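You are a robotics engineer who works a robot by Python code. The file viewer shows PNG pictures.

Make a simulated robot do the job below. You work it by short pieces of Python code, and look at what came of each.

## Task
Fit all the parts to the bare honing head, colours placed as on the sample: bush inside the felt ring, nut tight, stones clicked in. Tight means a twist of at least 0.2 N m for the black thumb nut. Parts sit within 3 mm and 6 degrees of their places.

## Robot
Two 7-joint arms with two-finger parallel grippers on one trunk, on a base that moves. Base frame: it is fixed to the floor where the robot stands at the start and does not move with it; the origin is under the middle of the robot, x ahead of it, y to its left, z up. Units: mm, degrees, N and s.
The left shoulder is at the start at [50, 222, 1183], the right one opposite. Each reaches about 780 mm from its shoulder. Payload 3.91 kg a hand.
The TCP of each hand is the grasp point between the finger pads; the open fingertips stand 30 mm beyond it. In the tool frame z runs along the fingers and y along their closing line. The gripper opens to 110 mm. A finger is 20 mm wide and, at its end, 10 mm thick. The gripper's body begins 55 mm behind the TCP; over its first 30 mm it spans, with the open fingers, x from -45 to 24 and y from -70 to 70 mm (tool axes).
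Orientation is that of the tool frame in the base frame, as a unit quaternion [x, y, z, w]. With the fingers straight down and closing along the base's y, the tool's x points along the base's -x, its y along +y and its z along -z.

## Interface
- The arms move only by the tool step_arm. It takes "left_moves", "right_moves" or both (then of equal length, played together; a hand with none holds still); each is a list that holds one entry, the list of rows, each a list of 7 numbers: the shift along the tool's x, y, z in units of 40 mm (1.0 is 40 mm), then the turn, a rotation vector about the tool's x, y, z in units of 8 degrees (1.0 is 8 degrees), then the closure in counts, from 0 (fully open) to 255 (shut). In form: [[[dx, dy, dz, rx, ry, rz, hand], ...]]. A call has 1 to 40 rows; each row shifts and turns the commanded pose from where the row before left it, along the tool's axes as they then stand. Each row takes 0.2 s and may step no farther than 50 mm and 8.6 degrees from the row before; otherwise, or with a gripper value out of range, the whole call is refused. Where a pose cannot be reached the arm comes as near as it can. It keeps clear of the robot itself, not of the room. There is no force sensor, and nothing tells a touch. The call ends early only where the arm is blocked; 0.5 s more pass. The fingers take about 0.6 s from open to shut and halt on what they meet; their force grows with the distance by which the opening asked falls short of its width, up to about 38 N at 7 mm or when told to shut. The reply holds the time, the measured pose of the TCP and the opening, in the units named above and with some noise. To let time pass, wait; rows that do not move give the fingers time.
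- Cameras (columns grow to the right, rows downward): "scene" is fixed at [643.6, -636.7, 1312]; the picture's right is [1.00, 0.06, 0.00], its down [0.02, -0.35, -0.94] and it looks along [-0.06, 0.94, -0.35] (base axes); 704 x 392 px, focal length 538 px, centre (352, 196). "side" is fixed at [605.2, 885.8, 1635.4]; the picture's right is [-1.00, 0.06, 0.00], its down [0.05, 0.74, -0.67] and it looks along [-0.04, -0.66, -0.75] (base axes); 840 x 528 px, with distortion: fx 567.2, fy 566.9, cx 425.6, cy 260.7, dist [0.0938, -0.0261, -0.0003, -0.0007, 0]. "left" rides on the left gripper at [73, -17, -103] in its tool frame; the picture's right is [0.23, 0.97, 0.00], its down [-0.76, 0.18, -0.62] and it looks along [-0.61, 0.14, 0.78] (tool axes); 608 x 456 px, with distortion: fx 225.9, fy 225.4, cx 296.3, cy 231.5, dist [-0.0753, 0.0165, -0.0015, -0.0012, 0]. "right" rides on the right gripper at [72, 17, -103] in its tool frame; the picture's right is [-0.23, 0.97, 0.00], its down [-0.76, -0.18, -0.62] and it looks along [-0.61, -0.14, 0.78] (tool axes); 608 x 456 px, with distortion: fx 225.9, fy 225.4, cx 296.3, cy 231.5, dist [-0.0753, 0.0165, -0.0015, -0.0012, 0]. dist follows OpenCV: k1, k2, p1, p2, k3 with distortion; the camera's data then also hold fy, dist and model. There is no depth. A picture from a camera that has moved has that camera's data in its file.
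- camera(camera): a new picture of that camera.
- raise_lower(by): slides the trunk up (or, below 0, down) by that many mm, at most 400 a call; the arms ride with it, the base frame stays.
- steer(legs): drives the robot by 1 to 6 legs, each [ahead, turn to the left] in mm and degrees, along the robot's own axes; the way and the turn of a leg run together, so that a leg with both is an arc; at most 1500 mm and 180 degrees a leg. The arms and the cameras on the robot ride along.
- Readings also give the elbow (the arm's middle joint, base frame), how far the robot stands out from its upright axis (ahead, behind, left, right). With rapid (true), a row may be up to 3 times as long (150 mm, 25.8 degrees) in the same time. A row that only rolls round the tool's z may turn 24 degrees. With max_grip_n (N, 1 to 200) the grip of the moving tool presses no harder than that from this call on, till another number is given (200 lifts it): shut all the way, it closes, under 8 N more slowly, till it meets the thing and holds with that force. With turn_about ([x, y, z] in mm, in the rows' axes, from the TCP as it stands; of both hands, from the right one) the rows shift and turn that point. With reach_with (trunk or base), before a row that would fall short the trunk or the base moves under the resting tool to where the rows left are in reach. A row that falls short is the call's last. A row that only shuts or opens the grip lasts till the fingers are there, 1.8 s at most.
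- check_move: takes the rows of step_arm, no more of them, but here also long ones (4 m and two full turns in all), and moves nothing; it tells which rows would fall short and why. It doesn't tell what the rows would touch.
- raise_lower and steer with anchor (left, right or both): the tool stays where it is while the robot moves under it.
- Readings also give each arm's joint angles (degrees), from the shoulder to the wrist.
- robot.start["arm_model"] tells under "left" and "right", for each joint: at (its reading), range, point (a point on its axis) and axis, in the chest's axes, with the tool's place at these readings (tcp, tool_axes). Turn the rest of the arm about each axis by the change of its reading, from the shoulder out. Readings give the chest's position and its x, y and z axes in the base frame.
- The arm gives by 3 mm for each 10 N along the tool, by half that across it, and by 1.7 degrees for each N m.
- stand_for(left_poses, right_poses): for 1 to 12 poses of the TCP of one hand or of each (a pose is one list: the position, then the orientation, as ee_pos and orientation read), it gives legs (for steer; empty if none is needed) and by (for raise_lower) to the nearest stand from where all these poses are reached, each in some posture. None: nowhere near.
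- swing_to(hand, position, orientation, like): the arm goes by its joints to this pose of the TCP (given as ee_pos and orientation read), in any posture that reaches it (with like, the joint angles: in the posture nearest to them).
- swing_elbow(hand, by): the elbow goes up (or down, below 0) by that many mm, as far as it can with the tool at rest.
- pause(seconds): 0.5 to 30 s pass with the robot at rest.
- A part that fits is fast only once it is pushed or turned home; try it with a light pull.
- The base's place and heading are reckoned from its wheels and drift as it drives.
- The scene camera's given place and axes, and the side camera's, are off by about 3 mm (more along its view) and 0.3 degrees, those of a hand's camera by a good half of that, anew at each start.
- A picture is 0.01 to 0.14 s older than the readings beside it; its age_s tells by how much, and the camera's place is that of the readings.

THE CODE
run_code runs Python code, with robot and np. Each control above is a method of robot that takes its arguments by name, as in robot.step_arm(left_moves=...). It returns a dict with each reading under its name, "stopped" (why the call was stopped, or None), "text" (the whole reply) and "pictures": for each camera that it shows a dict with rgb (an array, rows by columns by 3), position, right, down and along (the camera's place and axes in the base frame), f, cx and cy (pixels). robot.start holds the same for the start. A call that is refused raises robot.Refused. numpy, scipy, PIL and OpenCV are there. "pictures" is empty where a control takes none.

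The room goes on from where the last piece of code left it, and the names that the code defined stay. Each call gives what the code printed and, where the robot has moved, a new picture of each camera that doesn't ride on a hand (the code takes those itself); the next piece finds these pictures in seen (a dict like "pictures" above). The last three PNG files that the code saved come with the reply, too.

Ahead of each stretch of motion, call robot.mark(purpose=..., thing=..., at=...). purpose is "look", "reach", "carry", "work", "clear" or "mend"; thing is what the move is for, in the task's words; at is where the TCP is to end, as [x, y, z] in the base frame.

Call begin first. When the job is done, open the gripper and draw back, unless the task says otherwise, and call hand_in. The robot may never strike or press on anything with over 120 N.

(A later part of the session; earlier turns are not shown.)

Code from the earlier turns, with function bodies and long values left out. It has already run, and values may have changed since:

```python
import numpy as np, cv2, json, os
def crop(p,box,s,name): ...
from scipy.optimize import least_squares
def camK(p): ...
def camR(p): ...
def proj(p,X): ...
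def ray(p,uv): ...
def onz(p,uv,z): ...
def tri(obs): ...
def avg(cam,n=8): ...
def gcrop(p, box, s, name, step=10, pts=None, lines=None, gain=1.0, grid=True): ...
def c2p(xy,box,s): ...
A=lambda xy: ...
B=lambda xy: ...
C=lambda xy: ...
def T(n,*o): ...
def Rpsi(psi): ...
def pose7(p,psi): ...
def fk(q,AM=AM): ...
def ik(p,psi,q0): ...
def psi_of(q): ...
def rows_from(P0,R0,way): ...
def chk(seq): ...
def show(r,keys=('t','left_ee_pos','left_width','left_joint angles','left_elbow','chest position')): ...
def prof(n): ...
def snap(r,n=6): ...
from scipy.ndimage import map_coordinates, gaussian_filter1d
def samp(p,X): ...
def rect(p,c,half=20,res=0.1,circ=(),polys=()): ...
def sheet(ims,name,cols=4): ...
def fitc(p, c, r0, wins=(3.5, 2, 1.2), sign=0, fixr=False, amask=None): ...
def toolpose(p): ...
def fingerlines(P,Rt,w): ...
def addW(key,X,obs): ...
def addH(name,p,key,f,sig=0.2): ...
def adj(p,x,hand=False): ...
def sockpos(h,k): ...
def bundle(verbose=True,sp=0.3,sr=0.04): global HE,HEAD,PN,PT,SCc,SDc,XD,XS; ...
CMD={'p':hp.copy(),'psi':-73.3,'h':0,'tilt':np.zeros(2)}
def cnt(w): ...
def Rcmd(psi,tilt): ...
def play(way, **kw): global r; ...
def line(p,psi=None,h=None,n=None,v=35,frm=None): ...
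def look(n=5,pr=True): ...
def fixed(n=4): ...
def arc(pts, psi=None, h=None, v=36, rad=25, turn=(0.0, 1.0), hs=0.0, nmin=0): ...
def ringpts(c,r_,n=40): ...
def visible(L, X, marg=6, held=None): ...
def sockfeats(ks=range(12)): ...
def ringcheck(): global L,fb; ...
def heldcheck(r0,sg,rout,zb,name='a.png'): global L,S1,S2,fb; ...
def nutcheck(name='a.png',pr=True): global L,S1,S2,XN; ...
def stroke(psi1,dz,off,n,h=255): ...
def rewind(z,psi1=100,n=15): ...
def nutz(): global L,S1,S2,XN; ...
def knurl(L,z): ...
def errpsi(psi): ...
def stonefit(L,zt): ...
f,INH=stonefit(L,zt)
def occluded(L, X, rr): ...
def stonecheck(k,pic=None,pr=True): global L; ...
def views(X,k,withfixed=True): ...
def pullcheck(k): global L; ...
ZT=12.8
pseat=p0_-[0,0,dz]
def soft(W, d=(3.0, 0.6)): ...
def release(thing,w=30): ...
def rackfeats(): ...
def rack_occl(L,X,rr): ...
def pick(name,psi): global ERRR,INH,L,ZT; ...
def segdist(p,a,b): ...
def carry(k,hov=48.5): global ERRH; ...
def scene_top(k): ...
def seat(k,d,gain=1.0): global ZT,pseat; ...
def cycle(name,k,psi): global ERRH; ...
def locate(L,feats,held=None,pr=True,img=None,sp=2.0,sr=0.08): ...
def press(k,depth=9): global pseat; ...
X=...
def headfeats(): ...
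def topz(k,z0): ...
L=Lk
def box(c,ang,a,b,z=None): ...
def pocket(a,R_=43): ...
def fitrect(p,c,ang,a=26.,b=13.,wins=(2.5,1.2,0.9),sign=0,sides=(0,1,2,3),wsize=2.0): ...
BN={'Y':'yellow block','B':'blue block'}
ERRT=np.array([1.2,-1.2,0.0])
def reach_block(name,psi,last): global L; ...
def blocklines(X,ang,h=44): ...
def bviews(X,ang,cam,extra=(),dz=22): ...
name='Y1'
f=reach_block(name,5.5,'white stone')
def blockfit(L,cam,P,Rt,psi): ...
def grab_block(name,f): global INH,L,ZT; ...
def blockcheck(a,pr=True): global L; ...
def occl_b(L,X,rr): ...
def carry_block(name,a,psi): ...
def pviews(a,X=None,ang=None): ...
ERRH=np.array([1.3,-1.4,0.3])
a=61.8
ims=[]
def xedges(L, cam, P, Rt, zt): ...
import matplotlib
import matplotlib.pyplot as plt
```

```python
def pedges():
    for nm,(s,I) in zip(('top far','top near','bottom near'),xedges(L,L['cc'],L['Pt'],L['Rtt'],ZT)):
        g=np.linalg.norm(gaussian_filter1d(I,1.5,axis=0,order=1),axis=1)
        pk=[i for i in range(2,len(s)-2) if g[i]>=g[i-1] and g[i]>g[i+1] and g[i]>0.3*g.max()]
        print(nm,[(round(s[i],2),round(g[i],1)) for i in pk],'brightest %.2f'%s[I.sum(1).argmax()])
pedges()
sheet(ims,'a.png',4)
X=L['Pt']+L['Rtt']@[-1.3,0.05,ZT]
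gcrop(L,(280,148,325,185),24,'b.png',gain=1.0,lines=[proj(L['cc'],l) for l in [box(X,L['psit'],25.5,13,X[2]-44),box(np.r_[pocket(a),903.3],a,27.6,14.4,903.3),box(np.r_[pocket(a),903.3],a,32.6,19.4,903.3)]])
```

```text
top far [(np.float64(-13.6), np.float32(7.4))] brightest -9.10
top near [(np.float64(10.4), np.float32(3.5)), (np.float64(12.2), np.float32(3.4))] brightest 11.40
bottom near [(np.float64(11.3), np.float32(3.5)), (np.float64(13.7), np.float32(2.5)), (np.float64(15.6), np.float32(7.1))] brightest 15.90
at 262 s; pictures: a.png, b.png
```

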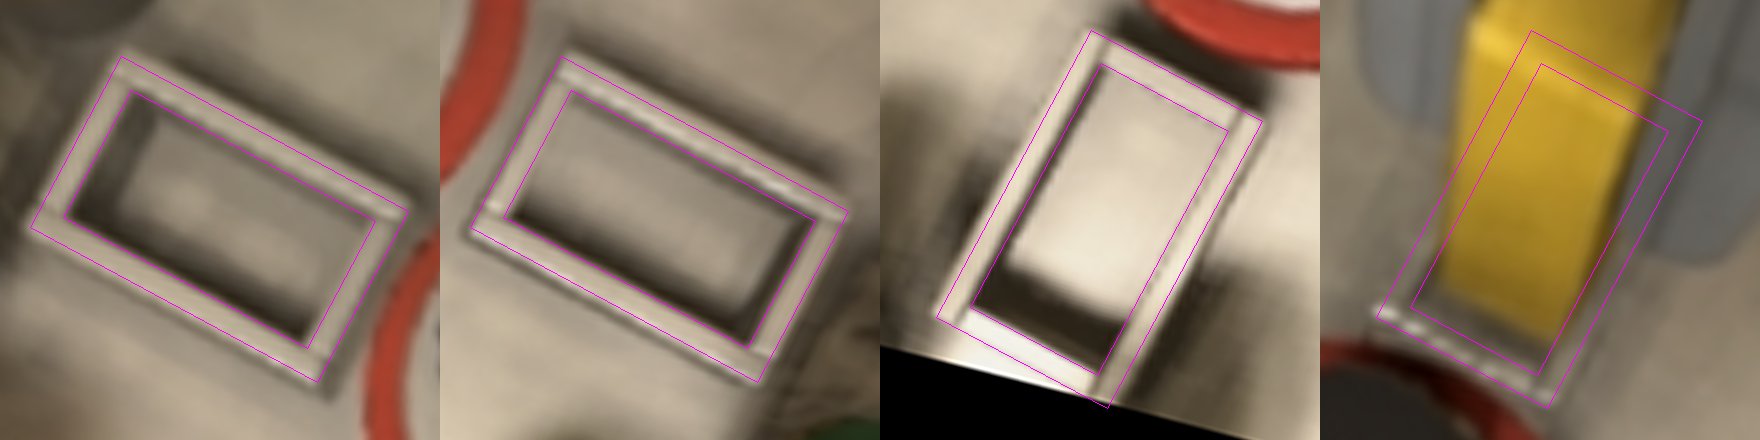

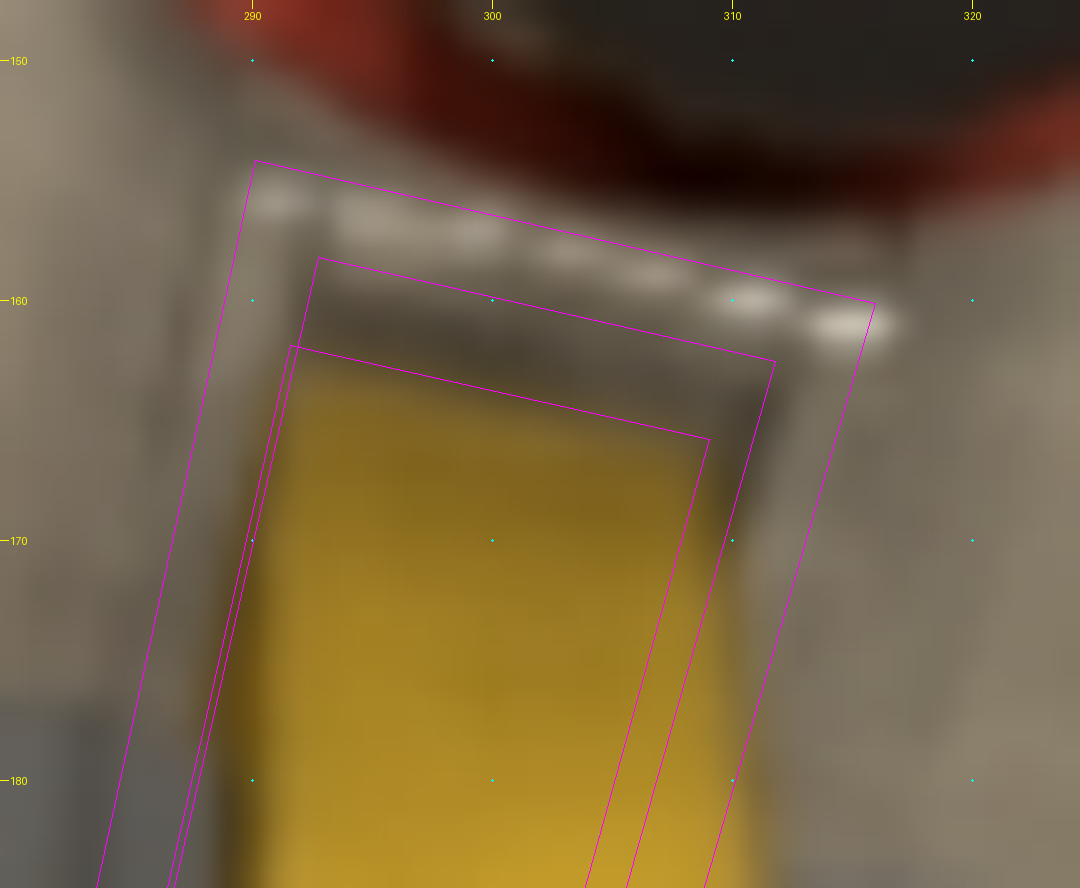

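```python
def blockx(L,cam,P,Rt,x0=0.0):
    E=xedges(L,cam,P+Rt@[x0+0.0,0,0],Rt,ZT); res=[]
    s,I=E[0]; g=np.linalg.norm(gaussian_filter1d(I,1.5,axis=0,order=1),axis=1); far=s[2+g[2:-2].argmax()]+x0
    s,I=E[2]; ch=(I[:,0]-I[:,2])/I.sum(1); g=np.abs(gaussian_filter1d(ch,1.5,order=1)); bot=s[2+g[2:-2].argmax()]+x0
    return far,bot
def blockcheck(a,pr=True):
    global L
    L=look(n=4,pr=pr); locate(L,headfeats(),held=(14,ZT,ZT+44),pr=pr)
    far,bot=blockx(L,L['cc'],L['Pt'],L['Rtt'],INH[0])
    X=L['Pt']+L['Rtt']@[INH[0],0.05,ZT]; d=X-np.r_[pocket(a),938.2]
    L['d']=d; L['top']=X; L['ang']=L['psit']; L['far']=far; L['bot']=bot
    print('  centre by far edge %.2f, by bottom edge %.2f (used %.2f)'%(far+12.5,bot-12.5,INH[0]),'top-seat',d.round(2),'in tool axes',(L['Rtt'].T@d).round(2),'yaw off %.2f'%((L['psit']-a+90)%180-90),'w',L['w'],'feats',len(L['obs']))
    return d
def blocklines(X,ang,h=43.5):
    T_=box(X,ang,25,13,X[2]); B_=box(X,ang,25,13,X[2]-h)
    return [T_,B_]+[np.array([T_[i],B_[i]]) for i in range(4)]
INH=np.array([-1.15,0.05,ZT]); print(blockx(L,L['cc'],L['Pt'],L['Rtt'],INH[0]))
d=L['Pt']+L['Rtt']@INH-np.r_[pocket(a),938.2]; print(d)
e0=(L['Pt']-CMD['p'])[2]
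p0_=CMD['p']+[-d[0]+0.1,-d[1],0]; dz=d[2]
play([(p0_+[0,0,-z_],CMD['psi'],255) for z_ in (1.0,3,6,9,dz-0.5)])
d=blockcheck(a); print('give',(L['Pt']-CMD['p'])[2]-e0)
sheet(pviews(a),'a.png',3)
```

```text
(np.float64(-13.649999999999936), np.float64(11.749999999999982))
[ 1.12096378 -0.47595302 13.29629475]
t 263.1 cmd [674.36 250.11 949.4 ] 61.8 | cam-cmd [-1.45 -2.35 -1.11] dpsi 0.10 tilt [ 0.16 -0.05] | read-cmd [-0.9 -1.8 -2.1] w 12.7 J [ 70  61 -75 117  80 -92 116]
locate n=5 rms 0.22 px x [-1.98  0.84 -0.68 -0.02  0.19 -0.02] true-cmd [ 0.92 -2.78 -0.08] true-read [ 1.78 -0.97  2.02] tilt [ 0.29 -0.1 ] dpsi -0.04
  centre by far edge -4.65, by bottom edge 0.75 (used -1.15) top-seat [-0.12 -0.37  0.82] in tool axes [ 0.38 -0.07 -0.82] yaw off -0.04 w 12.7 feats 5
give 0.32215423634318086
at 263 s; pictures: scene, side, a.png
```

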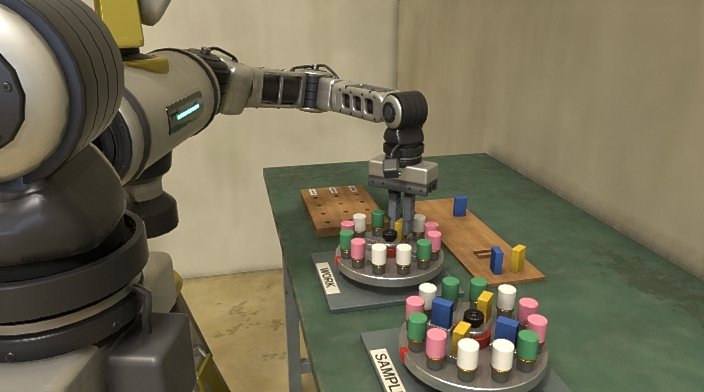

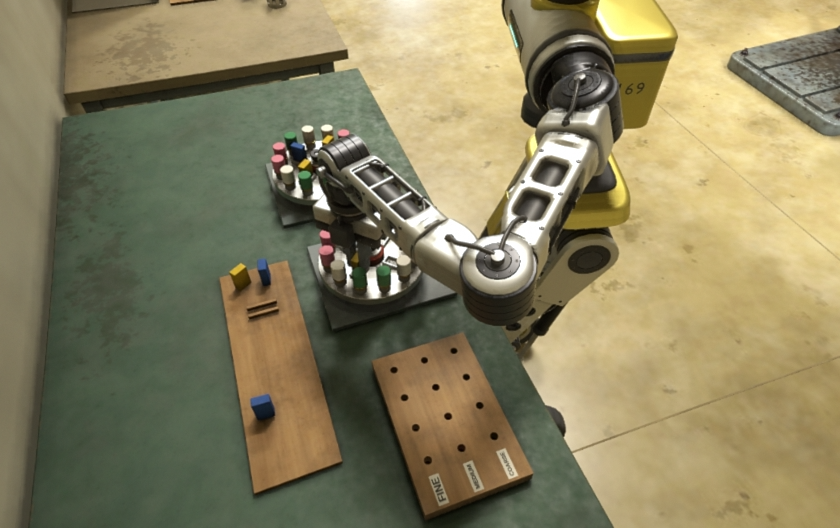

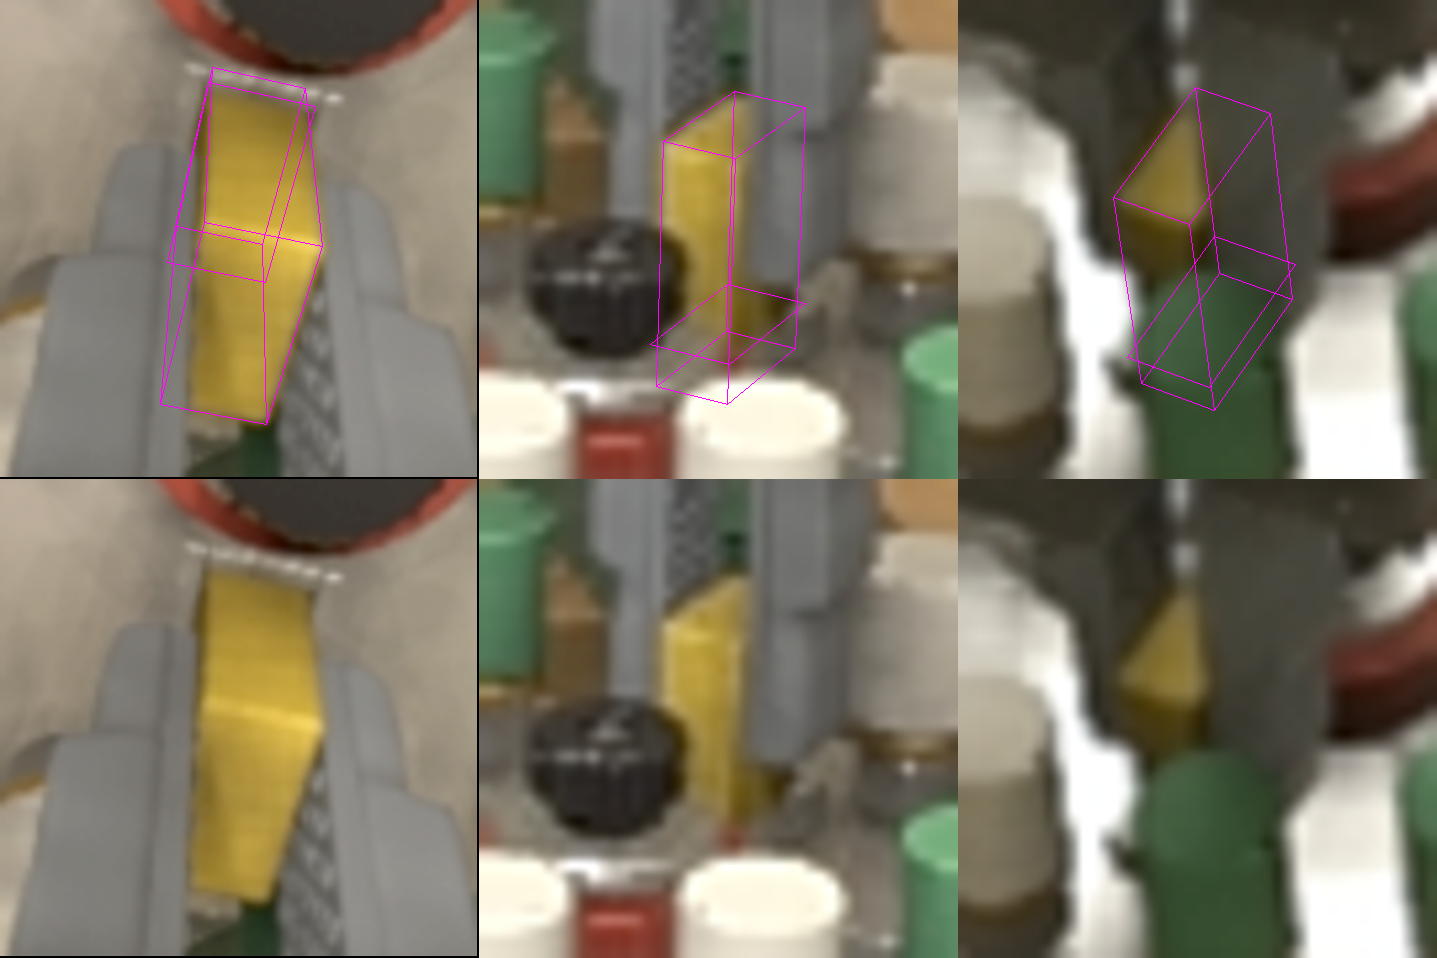

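```python
def nearedge():
    s,I=xedges(L,L['cc'],L['Pt']+L['Rtt']@[INH[0]+2,0,0],L['Rtt'],ZT)[1]
    s2=np.arange(6,19,0.1); ys=np.linspace(-1,4,6)
    X=np.stack(np.broadcast_arrays(INH[0]+s2[None],ys[:,None],ZT+0*s2[None]),-1)@L['Rtt'].T+L['Pt']
    v=samp(L['cc'],X).mean(0).sum(1); rid=-gaussian_filter1d(v,6,order=2); return s2[10+rid[10:-10].argmax()]+INH[0]
def press_block(name,a,d,depth=8):
    global pseat
    psi=CMD['psi']; robot.mark(purpose='work',thing=BN[name[0]],at=(CMD['p']-[0,0,d[2]]).tolist())
    pseat=CMD['p']-[0,0,d[2]]
    play([(pseat+[0,0,z_],psi,255) for z_ in (-2,-5.5,-depth,-depth)])
    d=blockcheck(a,pr=False); n0=nearedge(); z0=L['Pt'][2]; print('  pressed: give %.2f near edge %.2f'%(z0-CMD['p'][2],n0))
    X0=L['top'].copy(); v1=pviews(a)[:3]
    pseat=np.r_[pseat[:2],z0]
    play([(pseat+[0,0,z_],psi,255) for z_ in (-4.5,-1.2)])
    play([(pseat+[0,0,z_],psi,255) for z_ in (-1.2,-1.2,-1.2,0.3,1.8,3.2,4.5)],max_grip_n=2)
    blockcheck(a,pr=False); n1=nearedge(); print('  pulled: hand rose %.2f, near edge %.2f, fingers slid about %.2f'%(L['Pt'][2]-z0,n1,(n1-n0)/0.54))
    return v1+pviews(a,X=X0)[:3]
sheet(press_block('Y1',a,d),'a.png',3)
```

```text
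centre by far edge -4.35, by bottom edge 0.75 (used -1.15) top-seat [-0.02 -0.54  0.61] in tool axes [ 0.48 -0.24 -0.61] yaw off -0.00 w 12.7 feats 6
  pressed: give 8.52 near edge 11.25
  centre by far edge -0.95, by bottom edge 2.05 (used -1.15) top-seat [-0.11 -0.57  5.34] in tool axes [ 0.54 -0.2  -5.34] yaw off 0.01 w 13.7 feats 5
  pulled: hand rose 4.73, near edge 11.35, fingers slid about 0.19
at 267 s; pictures: scene, side, a.png
```

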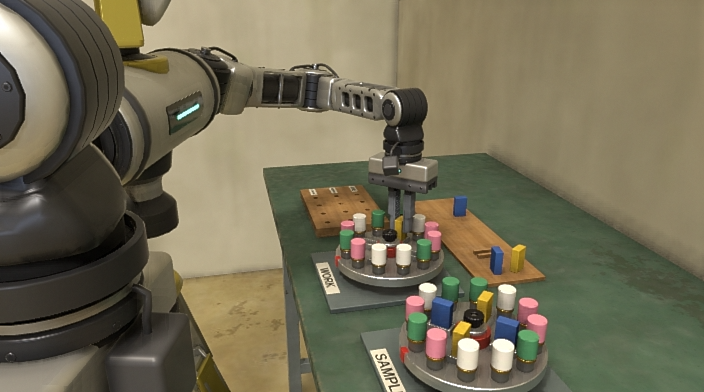

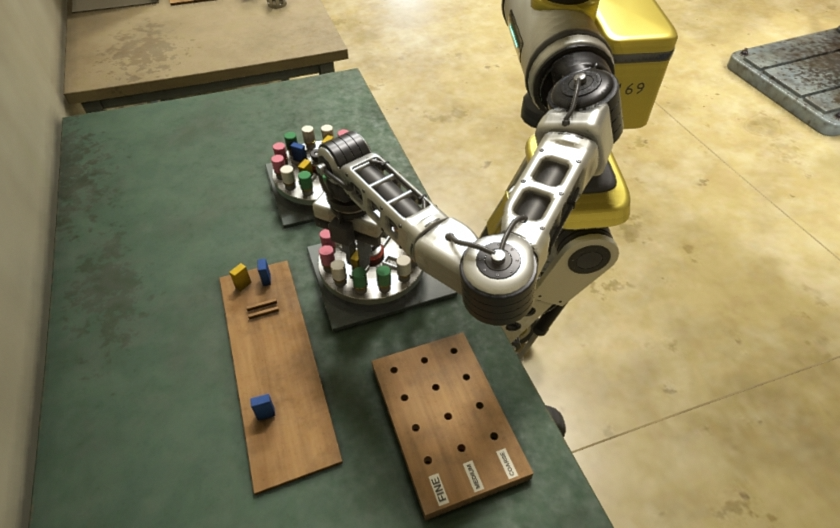

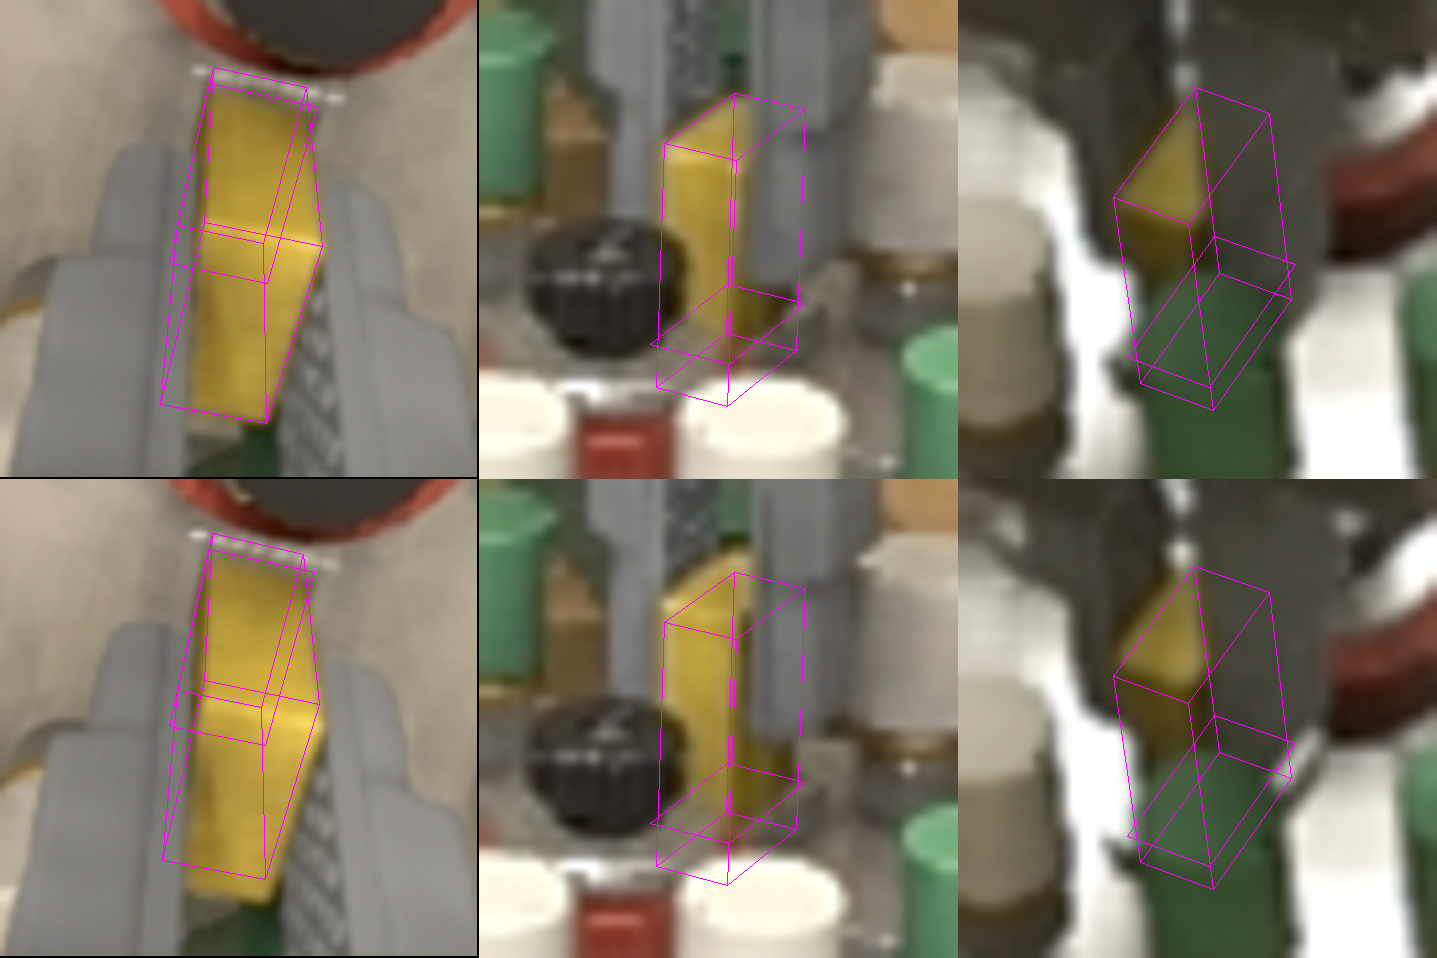

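```python
robot.mark(purpose='mend',thing='yellow block',at=pseat.tolist())
psi=CMD['psi']; p0_=CMD['p'].copy()
play([(p0_,psi,255),(p0_,psi,255),(pseat+[0,0,8],psi,255),(pseat+[0,0,11.5],psi,255)],max_grip_n=200)
d=blockcheck(a); print(nearedge())
p0_=CMD['p']+[-0.6*d[0],-0.6*d[1],0]
play([(p0_+[0,0,-z_],psi,255) for z_ in (1,3.5,7,d[2]-1)])
d=blockcheck(a)
assert d[2]<2.2
sheet(press_block('Y1',a,d,depth=12),'a.png',3)
```

```text
t 267.8 cmd [674.36 250.11 960.6 ] 61.8 | cam-cmd [-0.96 -2.48 -0.45] dpsi 0.08 tilt [ 0.37 -0.06] | read-cmd [-1.4 -1.6 -1.7] w 12.8 J [ 71  61 -74 118  81 -93 117]
locate n=7 rms 0.22 px x [-2.13  0.31 -0.31  0.03  0.01 -0.05] true-cmd [ 1.13 -2.93  0.03] true-read [ 2.49 -1.33  1.73] tilt [ 0.35 -0.03] dpsi 0.04
  centre by far edge -1.15, by bottom edge -0.25 (used -1.15) top-seat [ 0.1  -0.51 12.14] in tool axes [  0.37  -0.4  -12.13] yaw off 0.04 w 12.8 feats 7
11.449999999999976
t 268.9 cmd [674.3  250.41 949.47] 61.8 | cam-cmd [-0.48 -1.9  -1.31] dpsi -0.02 tilt [0.25 0.06] | read-cmd [ 0.4 -0.5  0.2] w 12.8 J [ 69  61 -74 117  80 -92 116]
locate n=6 rms 0.23 px x [-1.4   0.86 -1.1  -0.    0.08  0.04] true-cmd [ 1.04 -2.33  0.09] true-read [ 0.64 -1.82 -0.14] tilt [0.34 0.03] dpsi -0.04
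  centre by far edge -3.65, by bottom edge 1.75 (used -1.15) top-seat [-0.05  0.41  1.06] in tool axes [-0.34  0.24 -1.06] yaw off -0.04 w 12.8 feats 6
  centre by far edge -3.85, by bottom edge 1.35 (used -1.15) top-seat [-0.05  0.23  0.56] in tool axes [-0.18  0.15 -0.56] yaw off 0.03 w 12.8 feats 6
  pressed: give 12.65 near edge 11.25
  centre by far edge -1.05, by bottom edge -1.75 (used -1.15) top-seat [0.05 0.38 5.24] in tool axes [-0.37  0.12 -5.24] yaw off -0.01 w 13.7 feats 6
  pulled: hand rose 4.69, near edge 11.35, fingers slid about 0.19
at 272 s; pictures: scene, side, a.png
```

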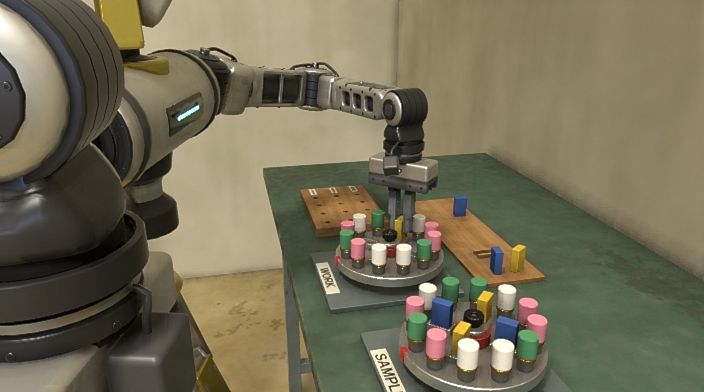

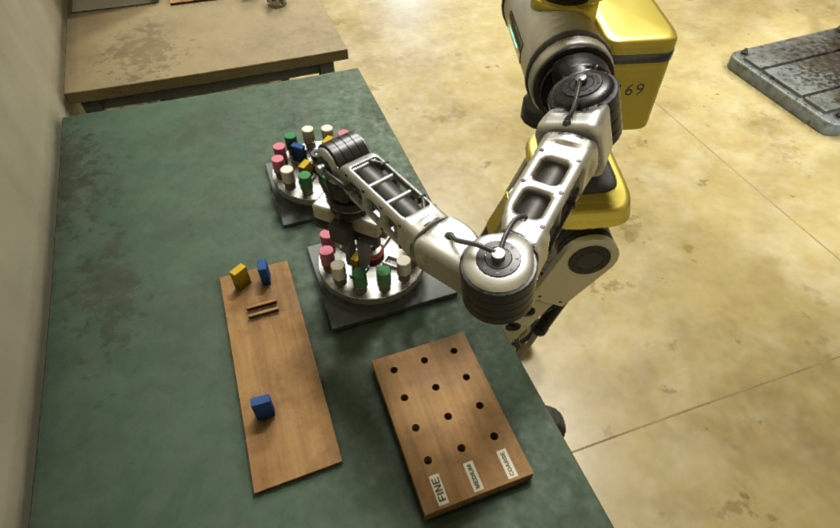

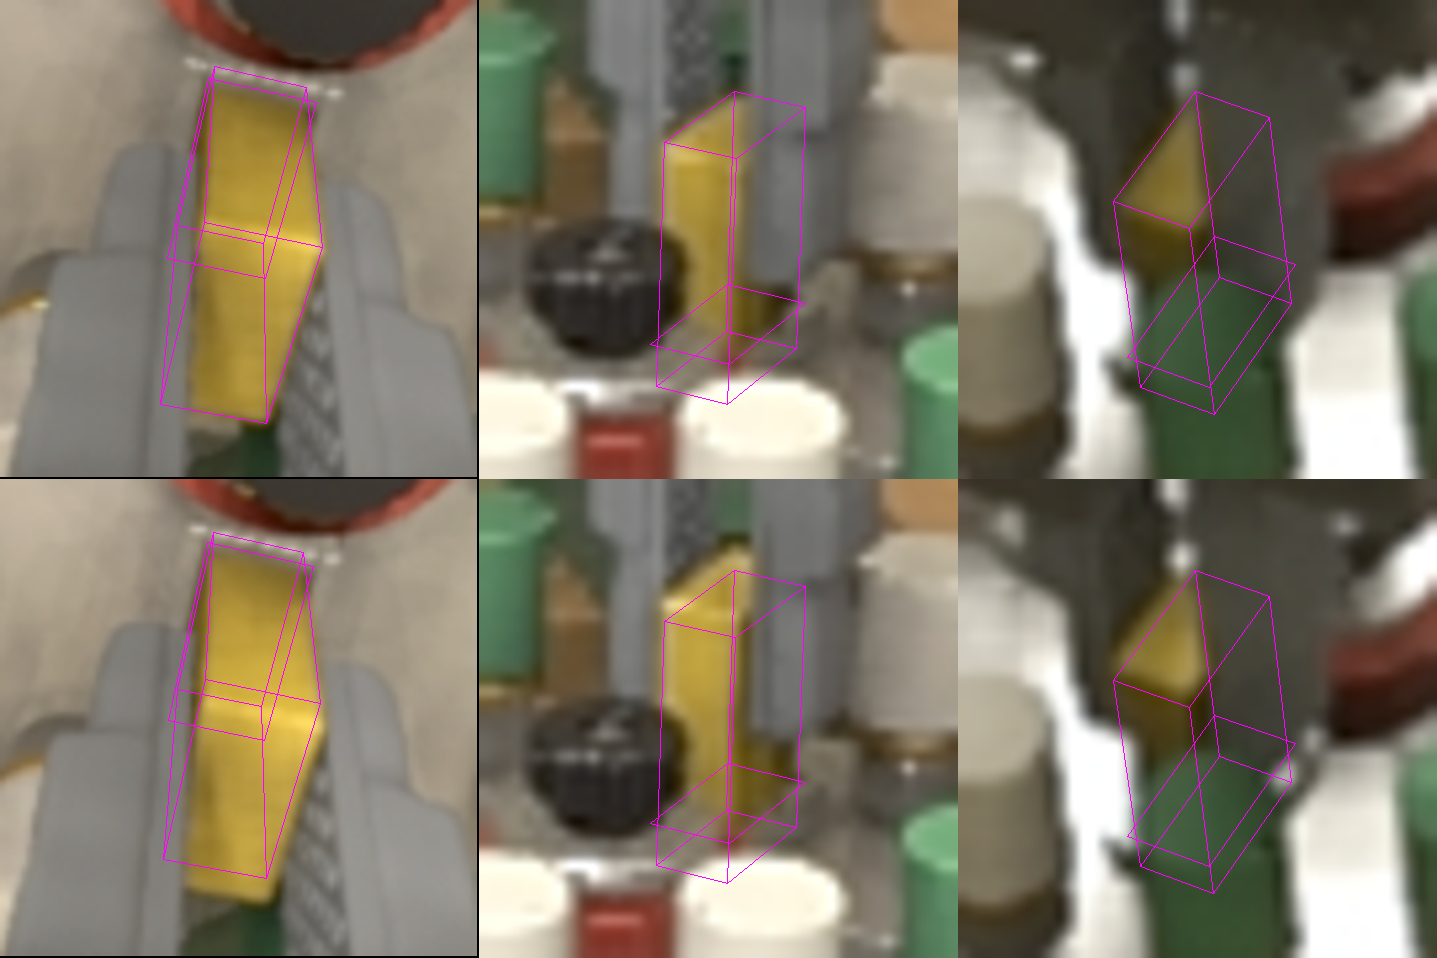

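```python
robot.mark(purpose='carry',thing='yellow block',at=pseat.tolist())
psi=CMD['psi']; p0_=CMD['p'].copy()
play([(p0_,psi,255)]+[(pseat+[0,0,z_],psi,255) for z_ in (2,-1.5,-5,-5,-2,-0.5)],max_grip_n=200)
d=blockcheck(a)
name='Y2'; f=reach_block(name,49.2,'yellow block')
sheet(bviews(f[0],f[1],L['c'],fingerlines(L['P'],L['Rt'],L['w']),dz=5),'a.png',3)
```

```text
t 273.9 cmd [674.3  250.41 948.55] 61.8 | cam-cmd [-0.63 -1.88 -0.89] dpsi 0.04 tilt [0.04 0.12] | read-cmd [-0.7 -0.3 -1.6] w 12.7 J [ 71  61 -76 117  80 -91 116]
locate n=6 rms 0.24 px x [-1.8   0.83 -1.3   0.    0.09  0.05] true-cmd [ 1.27 -2.55  0.65] true-read [ 1.97 -2.24  2.2 ] tilt [0.14 0.09] dpsi 0.02
  centre by far edge -3.95, by bottom edge 1.45 (used -1.15) top-seat [0.14 0.2  0.7 ] in tool axes [-0.24 -0.03 -0.7 ] yaw off 0.02 w 12.7 feats 6
t 276.8 cmd [880.17 232.88 938.51] 49.2 | cam-cmd [ 0.18 -0.34 -0.22] dpsi -0.15 tilt [-0.19 -0.09] | read-cmd [ 0.9 -0.4 -0.8] w 25.7 J [ 78  25 -76  51  76 -90  73]
block [-0.61  1.13  0.  ] [49.85 25.73 13.36  0.1 ] [ 7 13  7 13] from tool [ 1.000e-02 -1.900e-01 -3.778e+01]
at 277 s; pictures: scene, side, a.png
```

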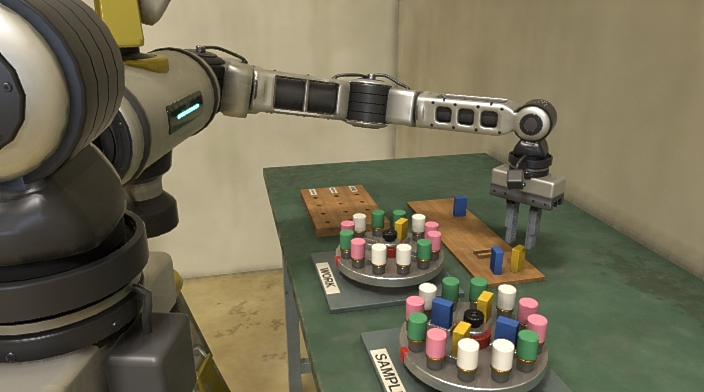

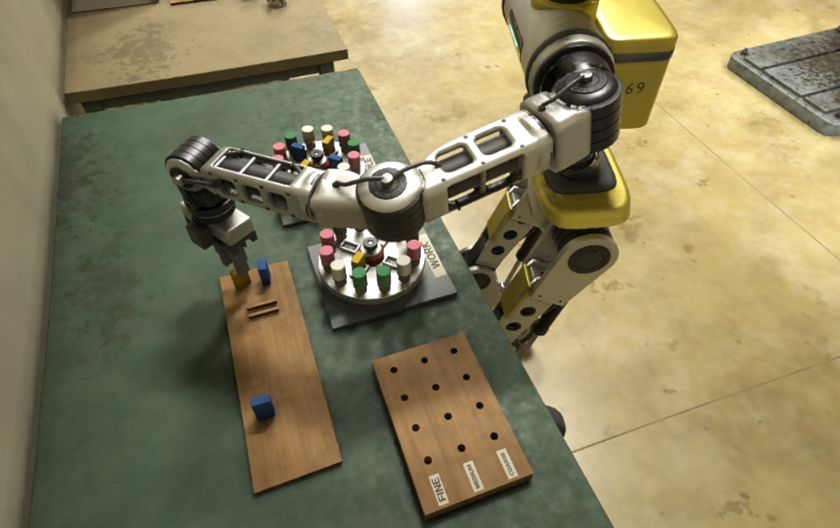

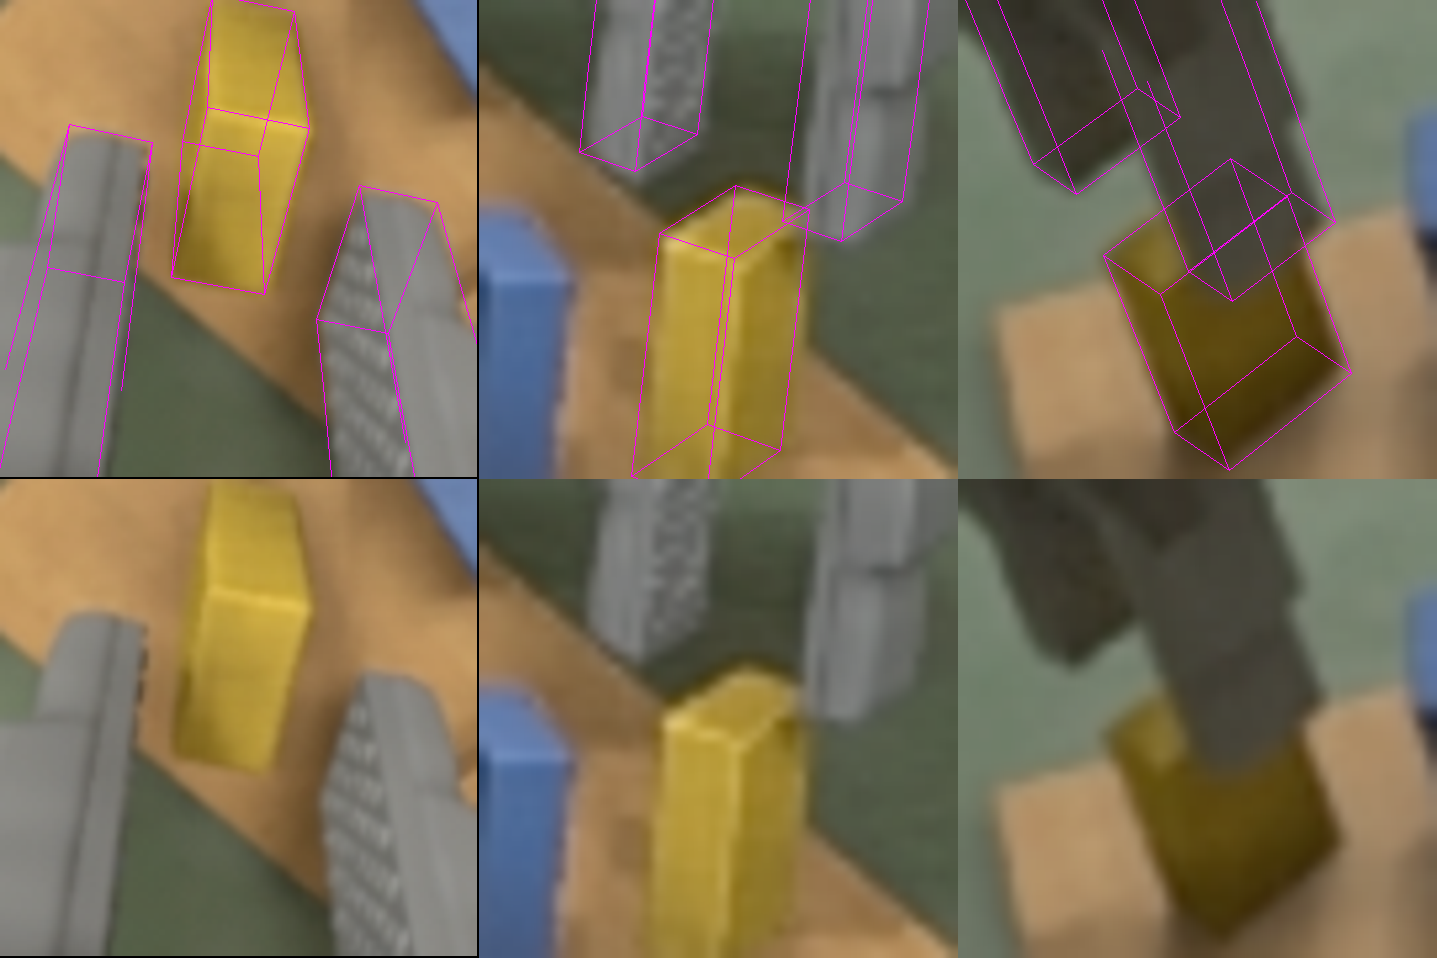

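```python
def grab_block(name,f):
    global L,ZT,INH
    dd=f[0]+[0,0,10.3]-L['P']; psi=CMD['psi']+(f[1]-L['psi'])
    assert np.linalg.norm(dd[:2])<4 and abs(psi-CMD['psi'])<5
    tgt=CMD['p']+dd; ZT=10.5; INH=np.array([0,0.05,ZT])
    play(line(tgt,psi=psi,n=3,h=cnt(22))+[(tgt,psi,255)],max_grip_n=200)
    L=look(n=4); L['cc']=L['c']; L['Pt']=L['P']; L['Rtt']=L['Rt']
    n_=nearedge(); far,bot=blockx(L,L['c'],L['P'],L['Rt'],n_-12.5); print('  gripped w',L['w'],'near %.2f far %.2f bottom %.2f'%(n_,far,bot))
    INH[0]=n_-12.5
    assert 11<L['w']<14 and abs(INH[0])<3
ERRH=np.array([1.4,-1.9,0.1])
grab_block('Y2',f)
a=-118.2; d=carry_block('Y2',a,61.8); print('near',nearedge())
sheet(pviews(a),'a.png',3); gcrop(L,(50,0,558,300),2.8,'b.png',step=50,pts=[o[2] for o in L['obs']])
```

```text
t 278.3 cmd [880.18 232.7  911.03] 50.0 | cam-cmd [ 1.07 -0.71 -0.46] dpsi 0.08 tilt [-0.19 -0.01] | read-cmd [ 1.2 -0.7 -1.4] w 13.1 J [ 76  24 -76  48  75 -87  73]
  gripped w 13.1 near 11.70 far -13.70 bottom 10.80
t 281.2 cmd [633.86 174.62 962.6 ] 61.8 | cam-cmd [-0.89 -2.91 -0.09] dpsi -0.15 tilt [0.18 0.2 ] | read-cmd [-1.2 -1.3 -0.7] w 13.1 J [ 72  51 -77 126  80 -96 135]
locate n=5 rms 0.07 px x [-2.09  0.37  0.06  0.01 -0.02 -0.03] true-cmd [ 1.16 -3.12  0.1 ] true-read [ 2.32 -1.8   0.8 ] tilt [0.15 0.21] dpsi -0.16
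  centre by far edge -1.00, by bottom edge 0.20 (used -0.80) top-seat [ 0.07 -0.66 14.01] in tool axes [  0.48  -0.39 -14.01] yaw off -0.16 w 13.1 feats 5
near 11.699999999999957
at 281 s; pictures: scene, side, a.png, b.png
```

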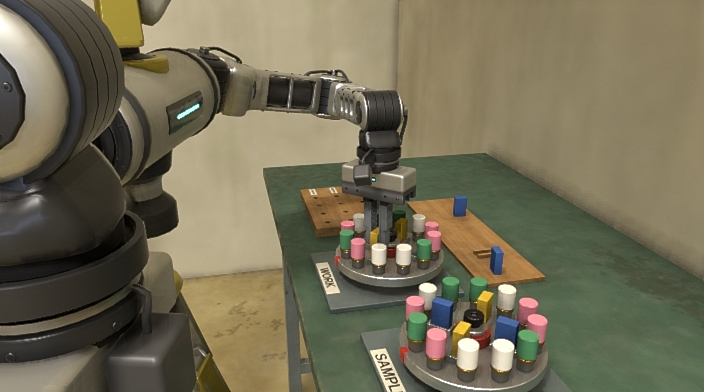

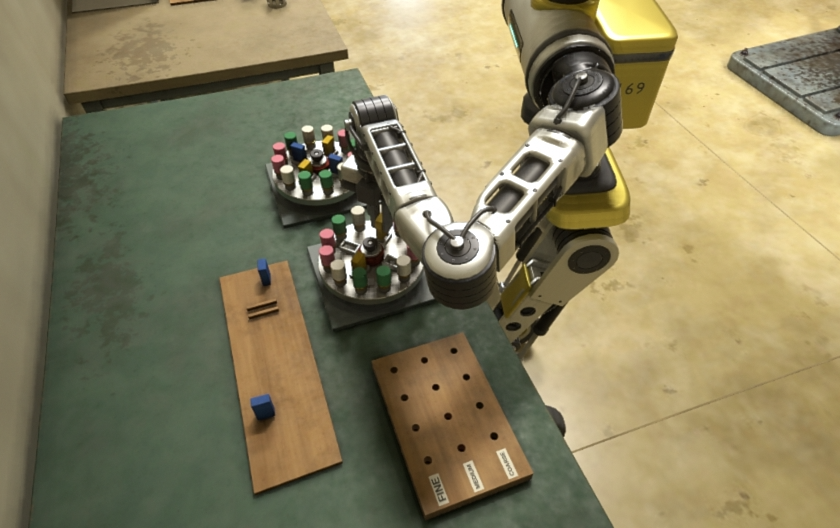

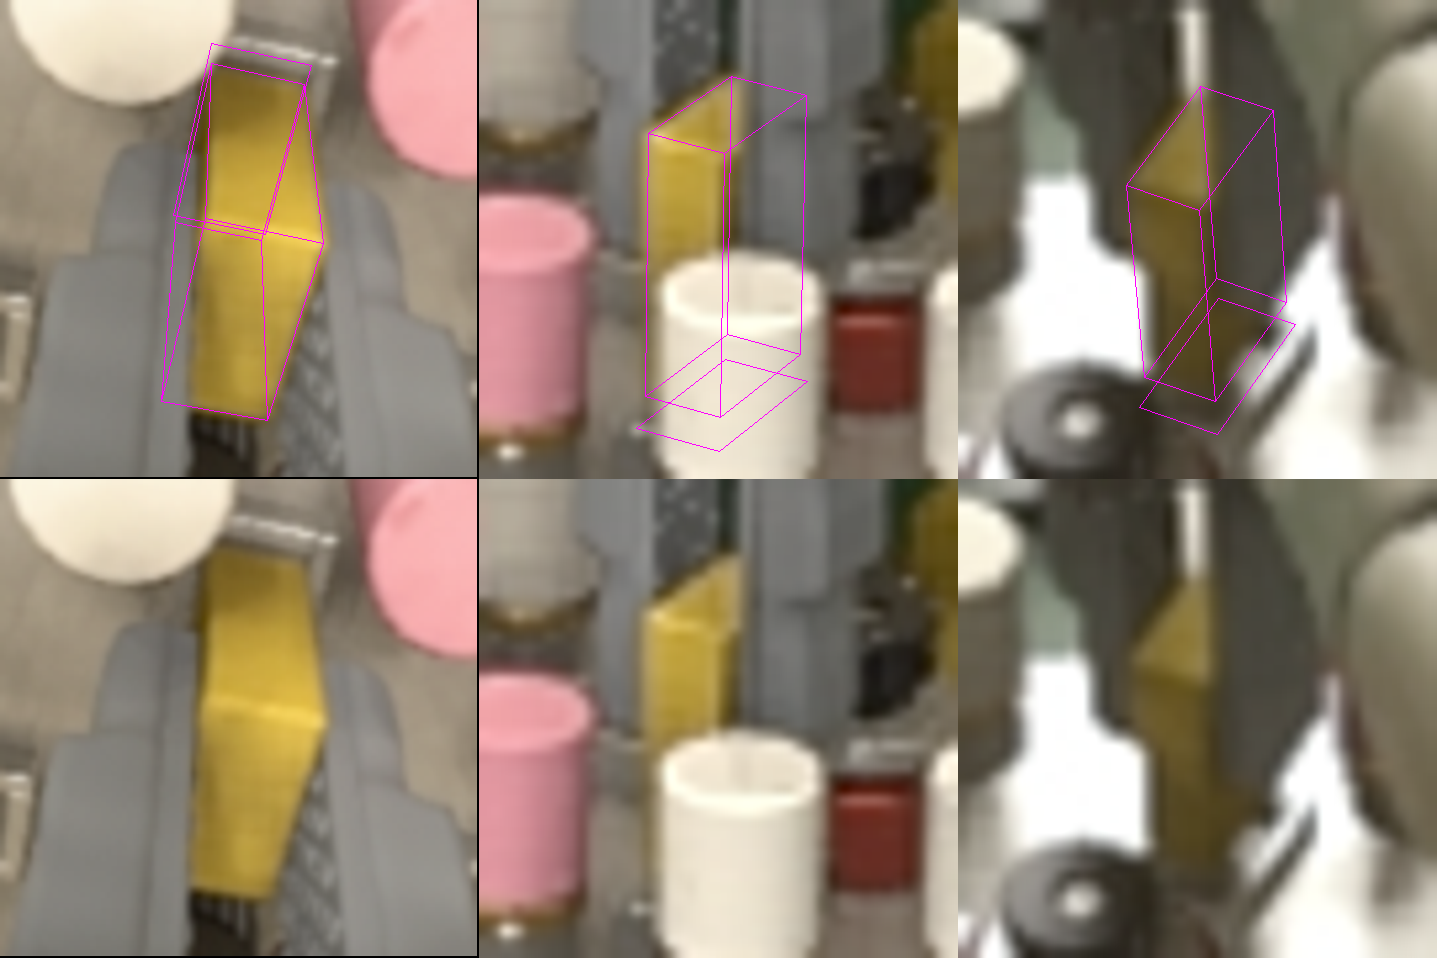

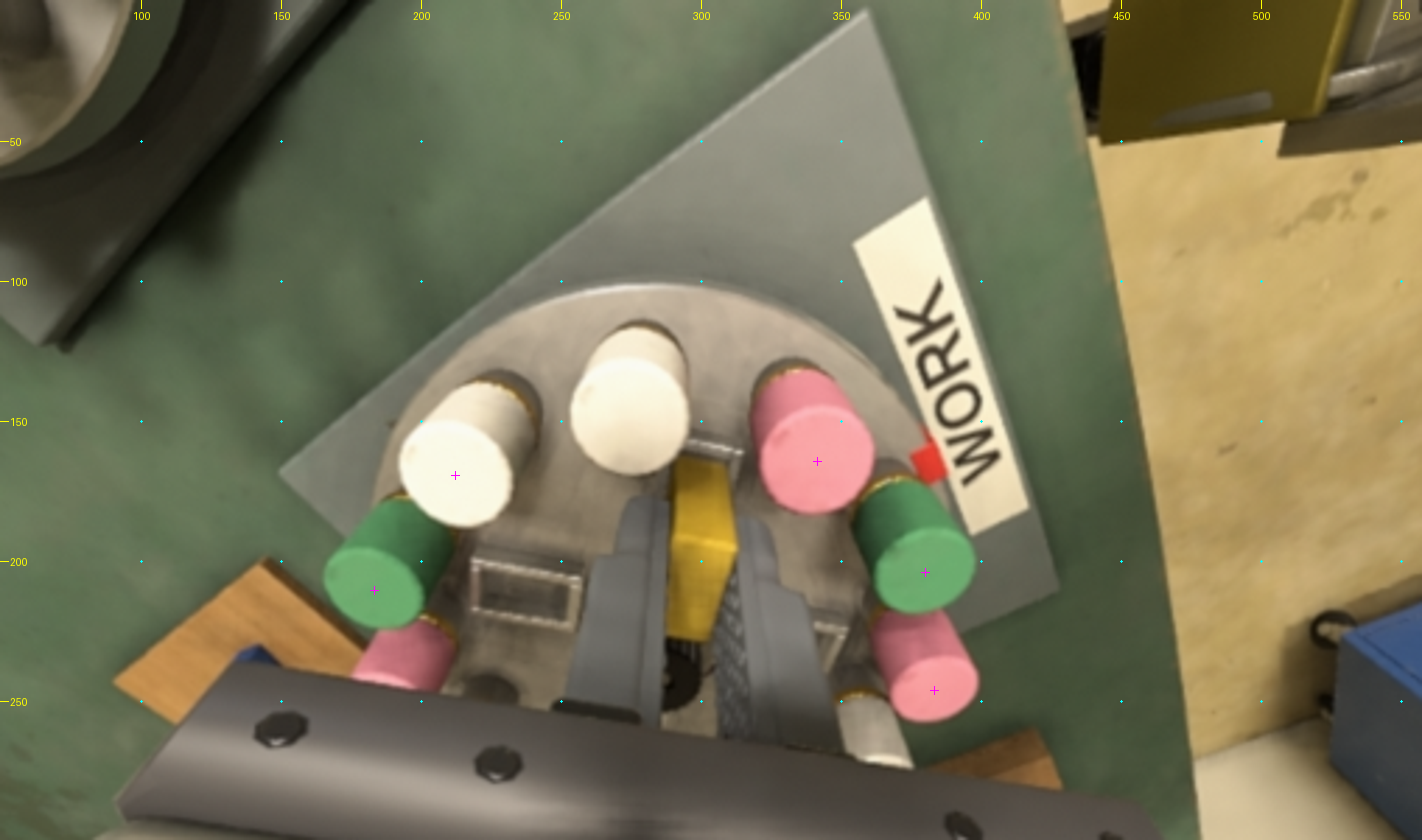

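```python
def seat_block(name,a,d):
    global pseat
    psi=CMD['psi']; e0=(L['Pt']-CMD['p'])[2]; n0=nearedge()
    p0_=CMD['p']+[-d[0],-d[1],0]
    play([(p0_+[0,0,-z_],psi,255) for z_ in (1.0,3.5,7,d[2]-3)])
    d=blockcheck(a); give=(L['Pt']-CMD['p'])[2]-e0; n1=nearedge(); print('  entered: give %.2f edge shift %.2f'%(give,n1-n0))
    if give>2 or abs(n1-n0)>0.8: print('NOT IN'); return False,pviews(a)
    pseat=CMD['p']-[0,0,d[2]-0.5]
    play([(pseat+[0,0,z_],psi,255) for z_ in (0,-3,-5,-2.5,-0.7)])
    d=blockcheck(a,pr=False)
    return d[2]<1.6,pviews(a)
ok,V=seat_block('Y2',a,d+[0.1,0.12,0]); sheet(V,'a.png',3)
assert ok
name='B1'; f=reach_block(name,11.5,'yellow block')
sheet(bviews(f[0],f[1],L['c'],fingerlines(L['P'],L['Rt'],L['w']),dz=5),'b.png',3)
```

```text
t 282.3 cmd [633.69 175.16 951.59] 61.8 | cam-cmd [-0.1  -1.28 -0.1 ] dpsi -0.11 tilt [0.23 0.17] | read-cmd [-0.3 -1.2 -0.6] w 13.1 J [ 70  51 -77 126  78 -95 134]
locate n=4 rms 0.06 px x [-1.94 -0.57 -1.05  0.01 -0.   -0.1 ] true-cmd [ 1.48 -2.83  0.38] true-read [ 1.76 -1.67  0.98] tilt [0.17 0.2 ] dpsi -0.19
  centre by far edge -0.80, by bottom edge -2.70 (used -0.80) top-seat [0.22 0.17 3.28] in tool axes [-0.27 -0.12 -3.28] yaw off -0.19 w 13.1 feats 4
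  entered: give 0.28 edge shift -0.10
  centre by far edge -0.90, by bottom edge -4.10 (used -0.80) top-seat [ 0.4   0.21 -0.25] in tool axes [-0.38 -0.25  0.25] yaw off -0.17 w 13.1 feats 3
t 287.1 cmd [809.43 480.7  938.5 ] 11.5 | cam-cmd [-0.89 -0.51 -0.71] dpsi 0.30 tilt [0.06 0.23] | read-cmd [-1.3  0.3 -1.1] w 26.1 J [ 74  54 -72  54  80 -89  10]
block [-0.59  0.58  0.  ] [16.84 25.3  14.46  0.18] [ 7 13  7 13] from tool [  0.9   -0.24 -37.29]
at 287 s; pictures: scene, side, a.png, b.png
```

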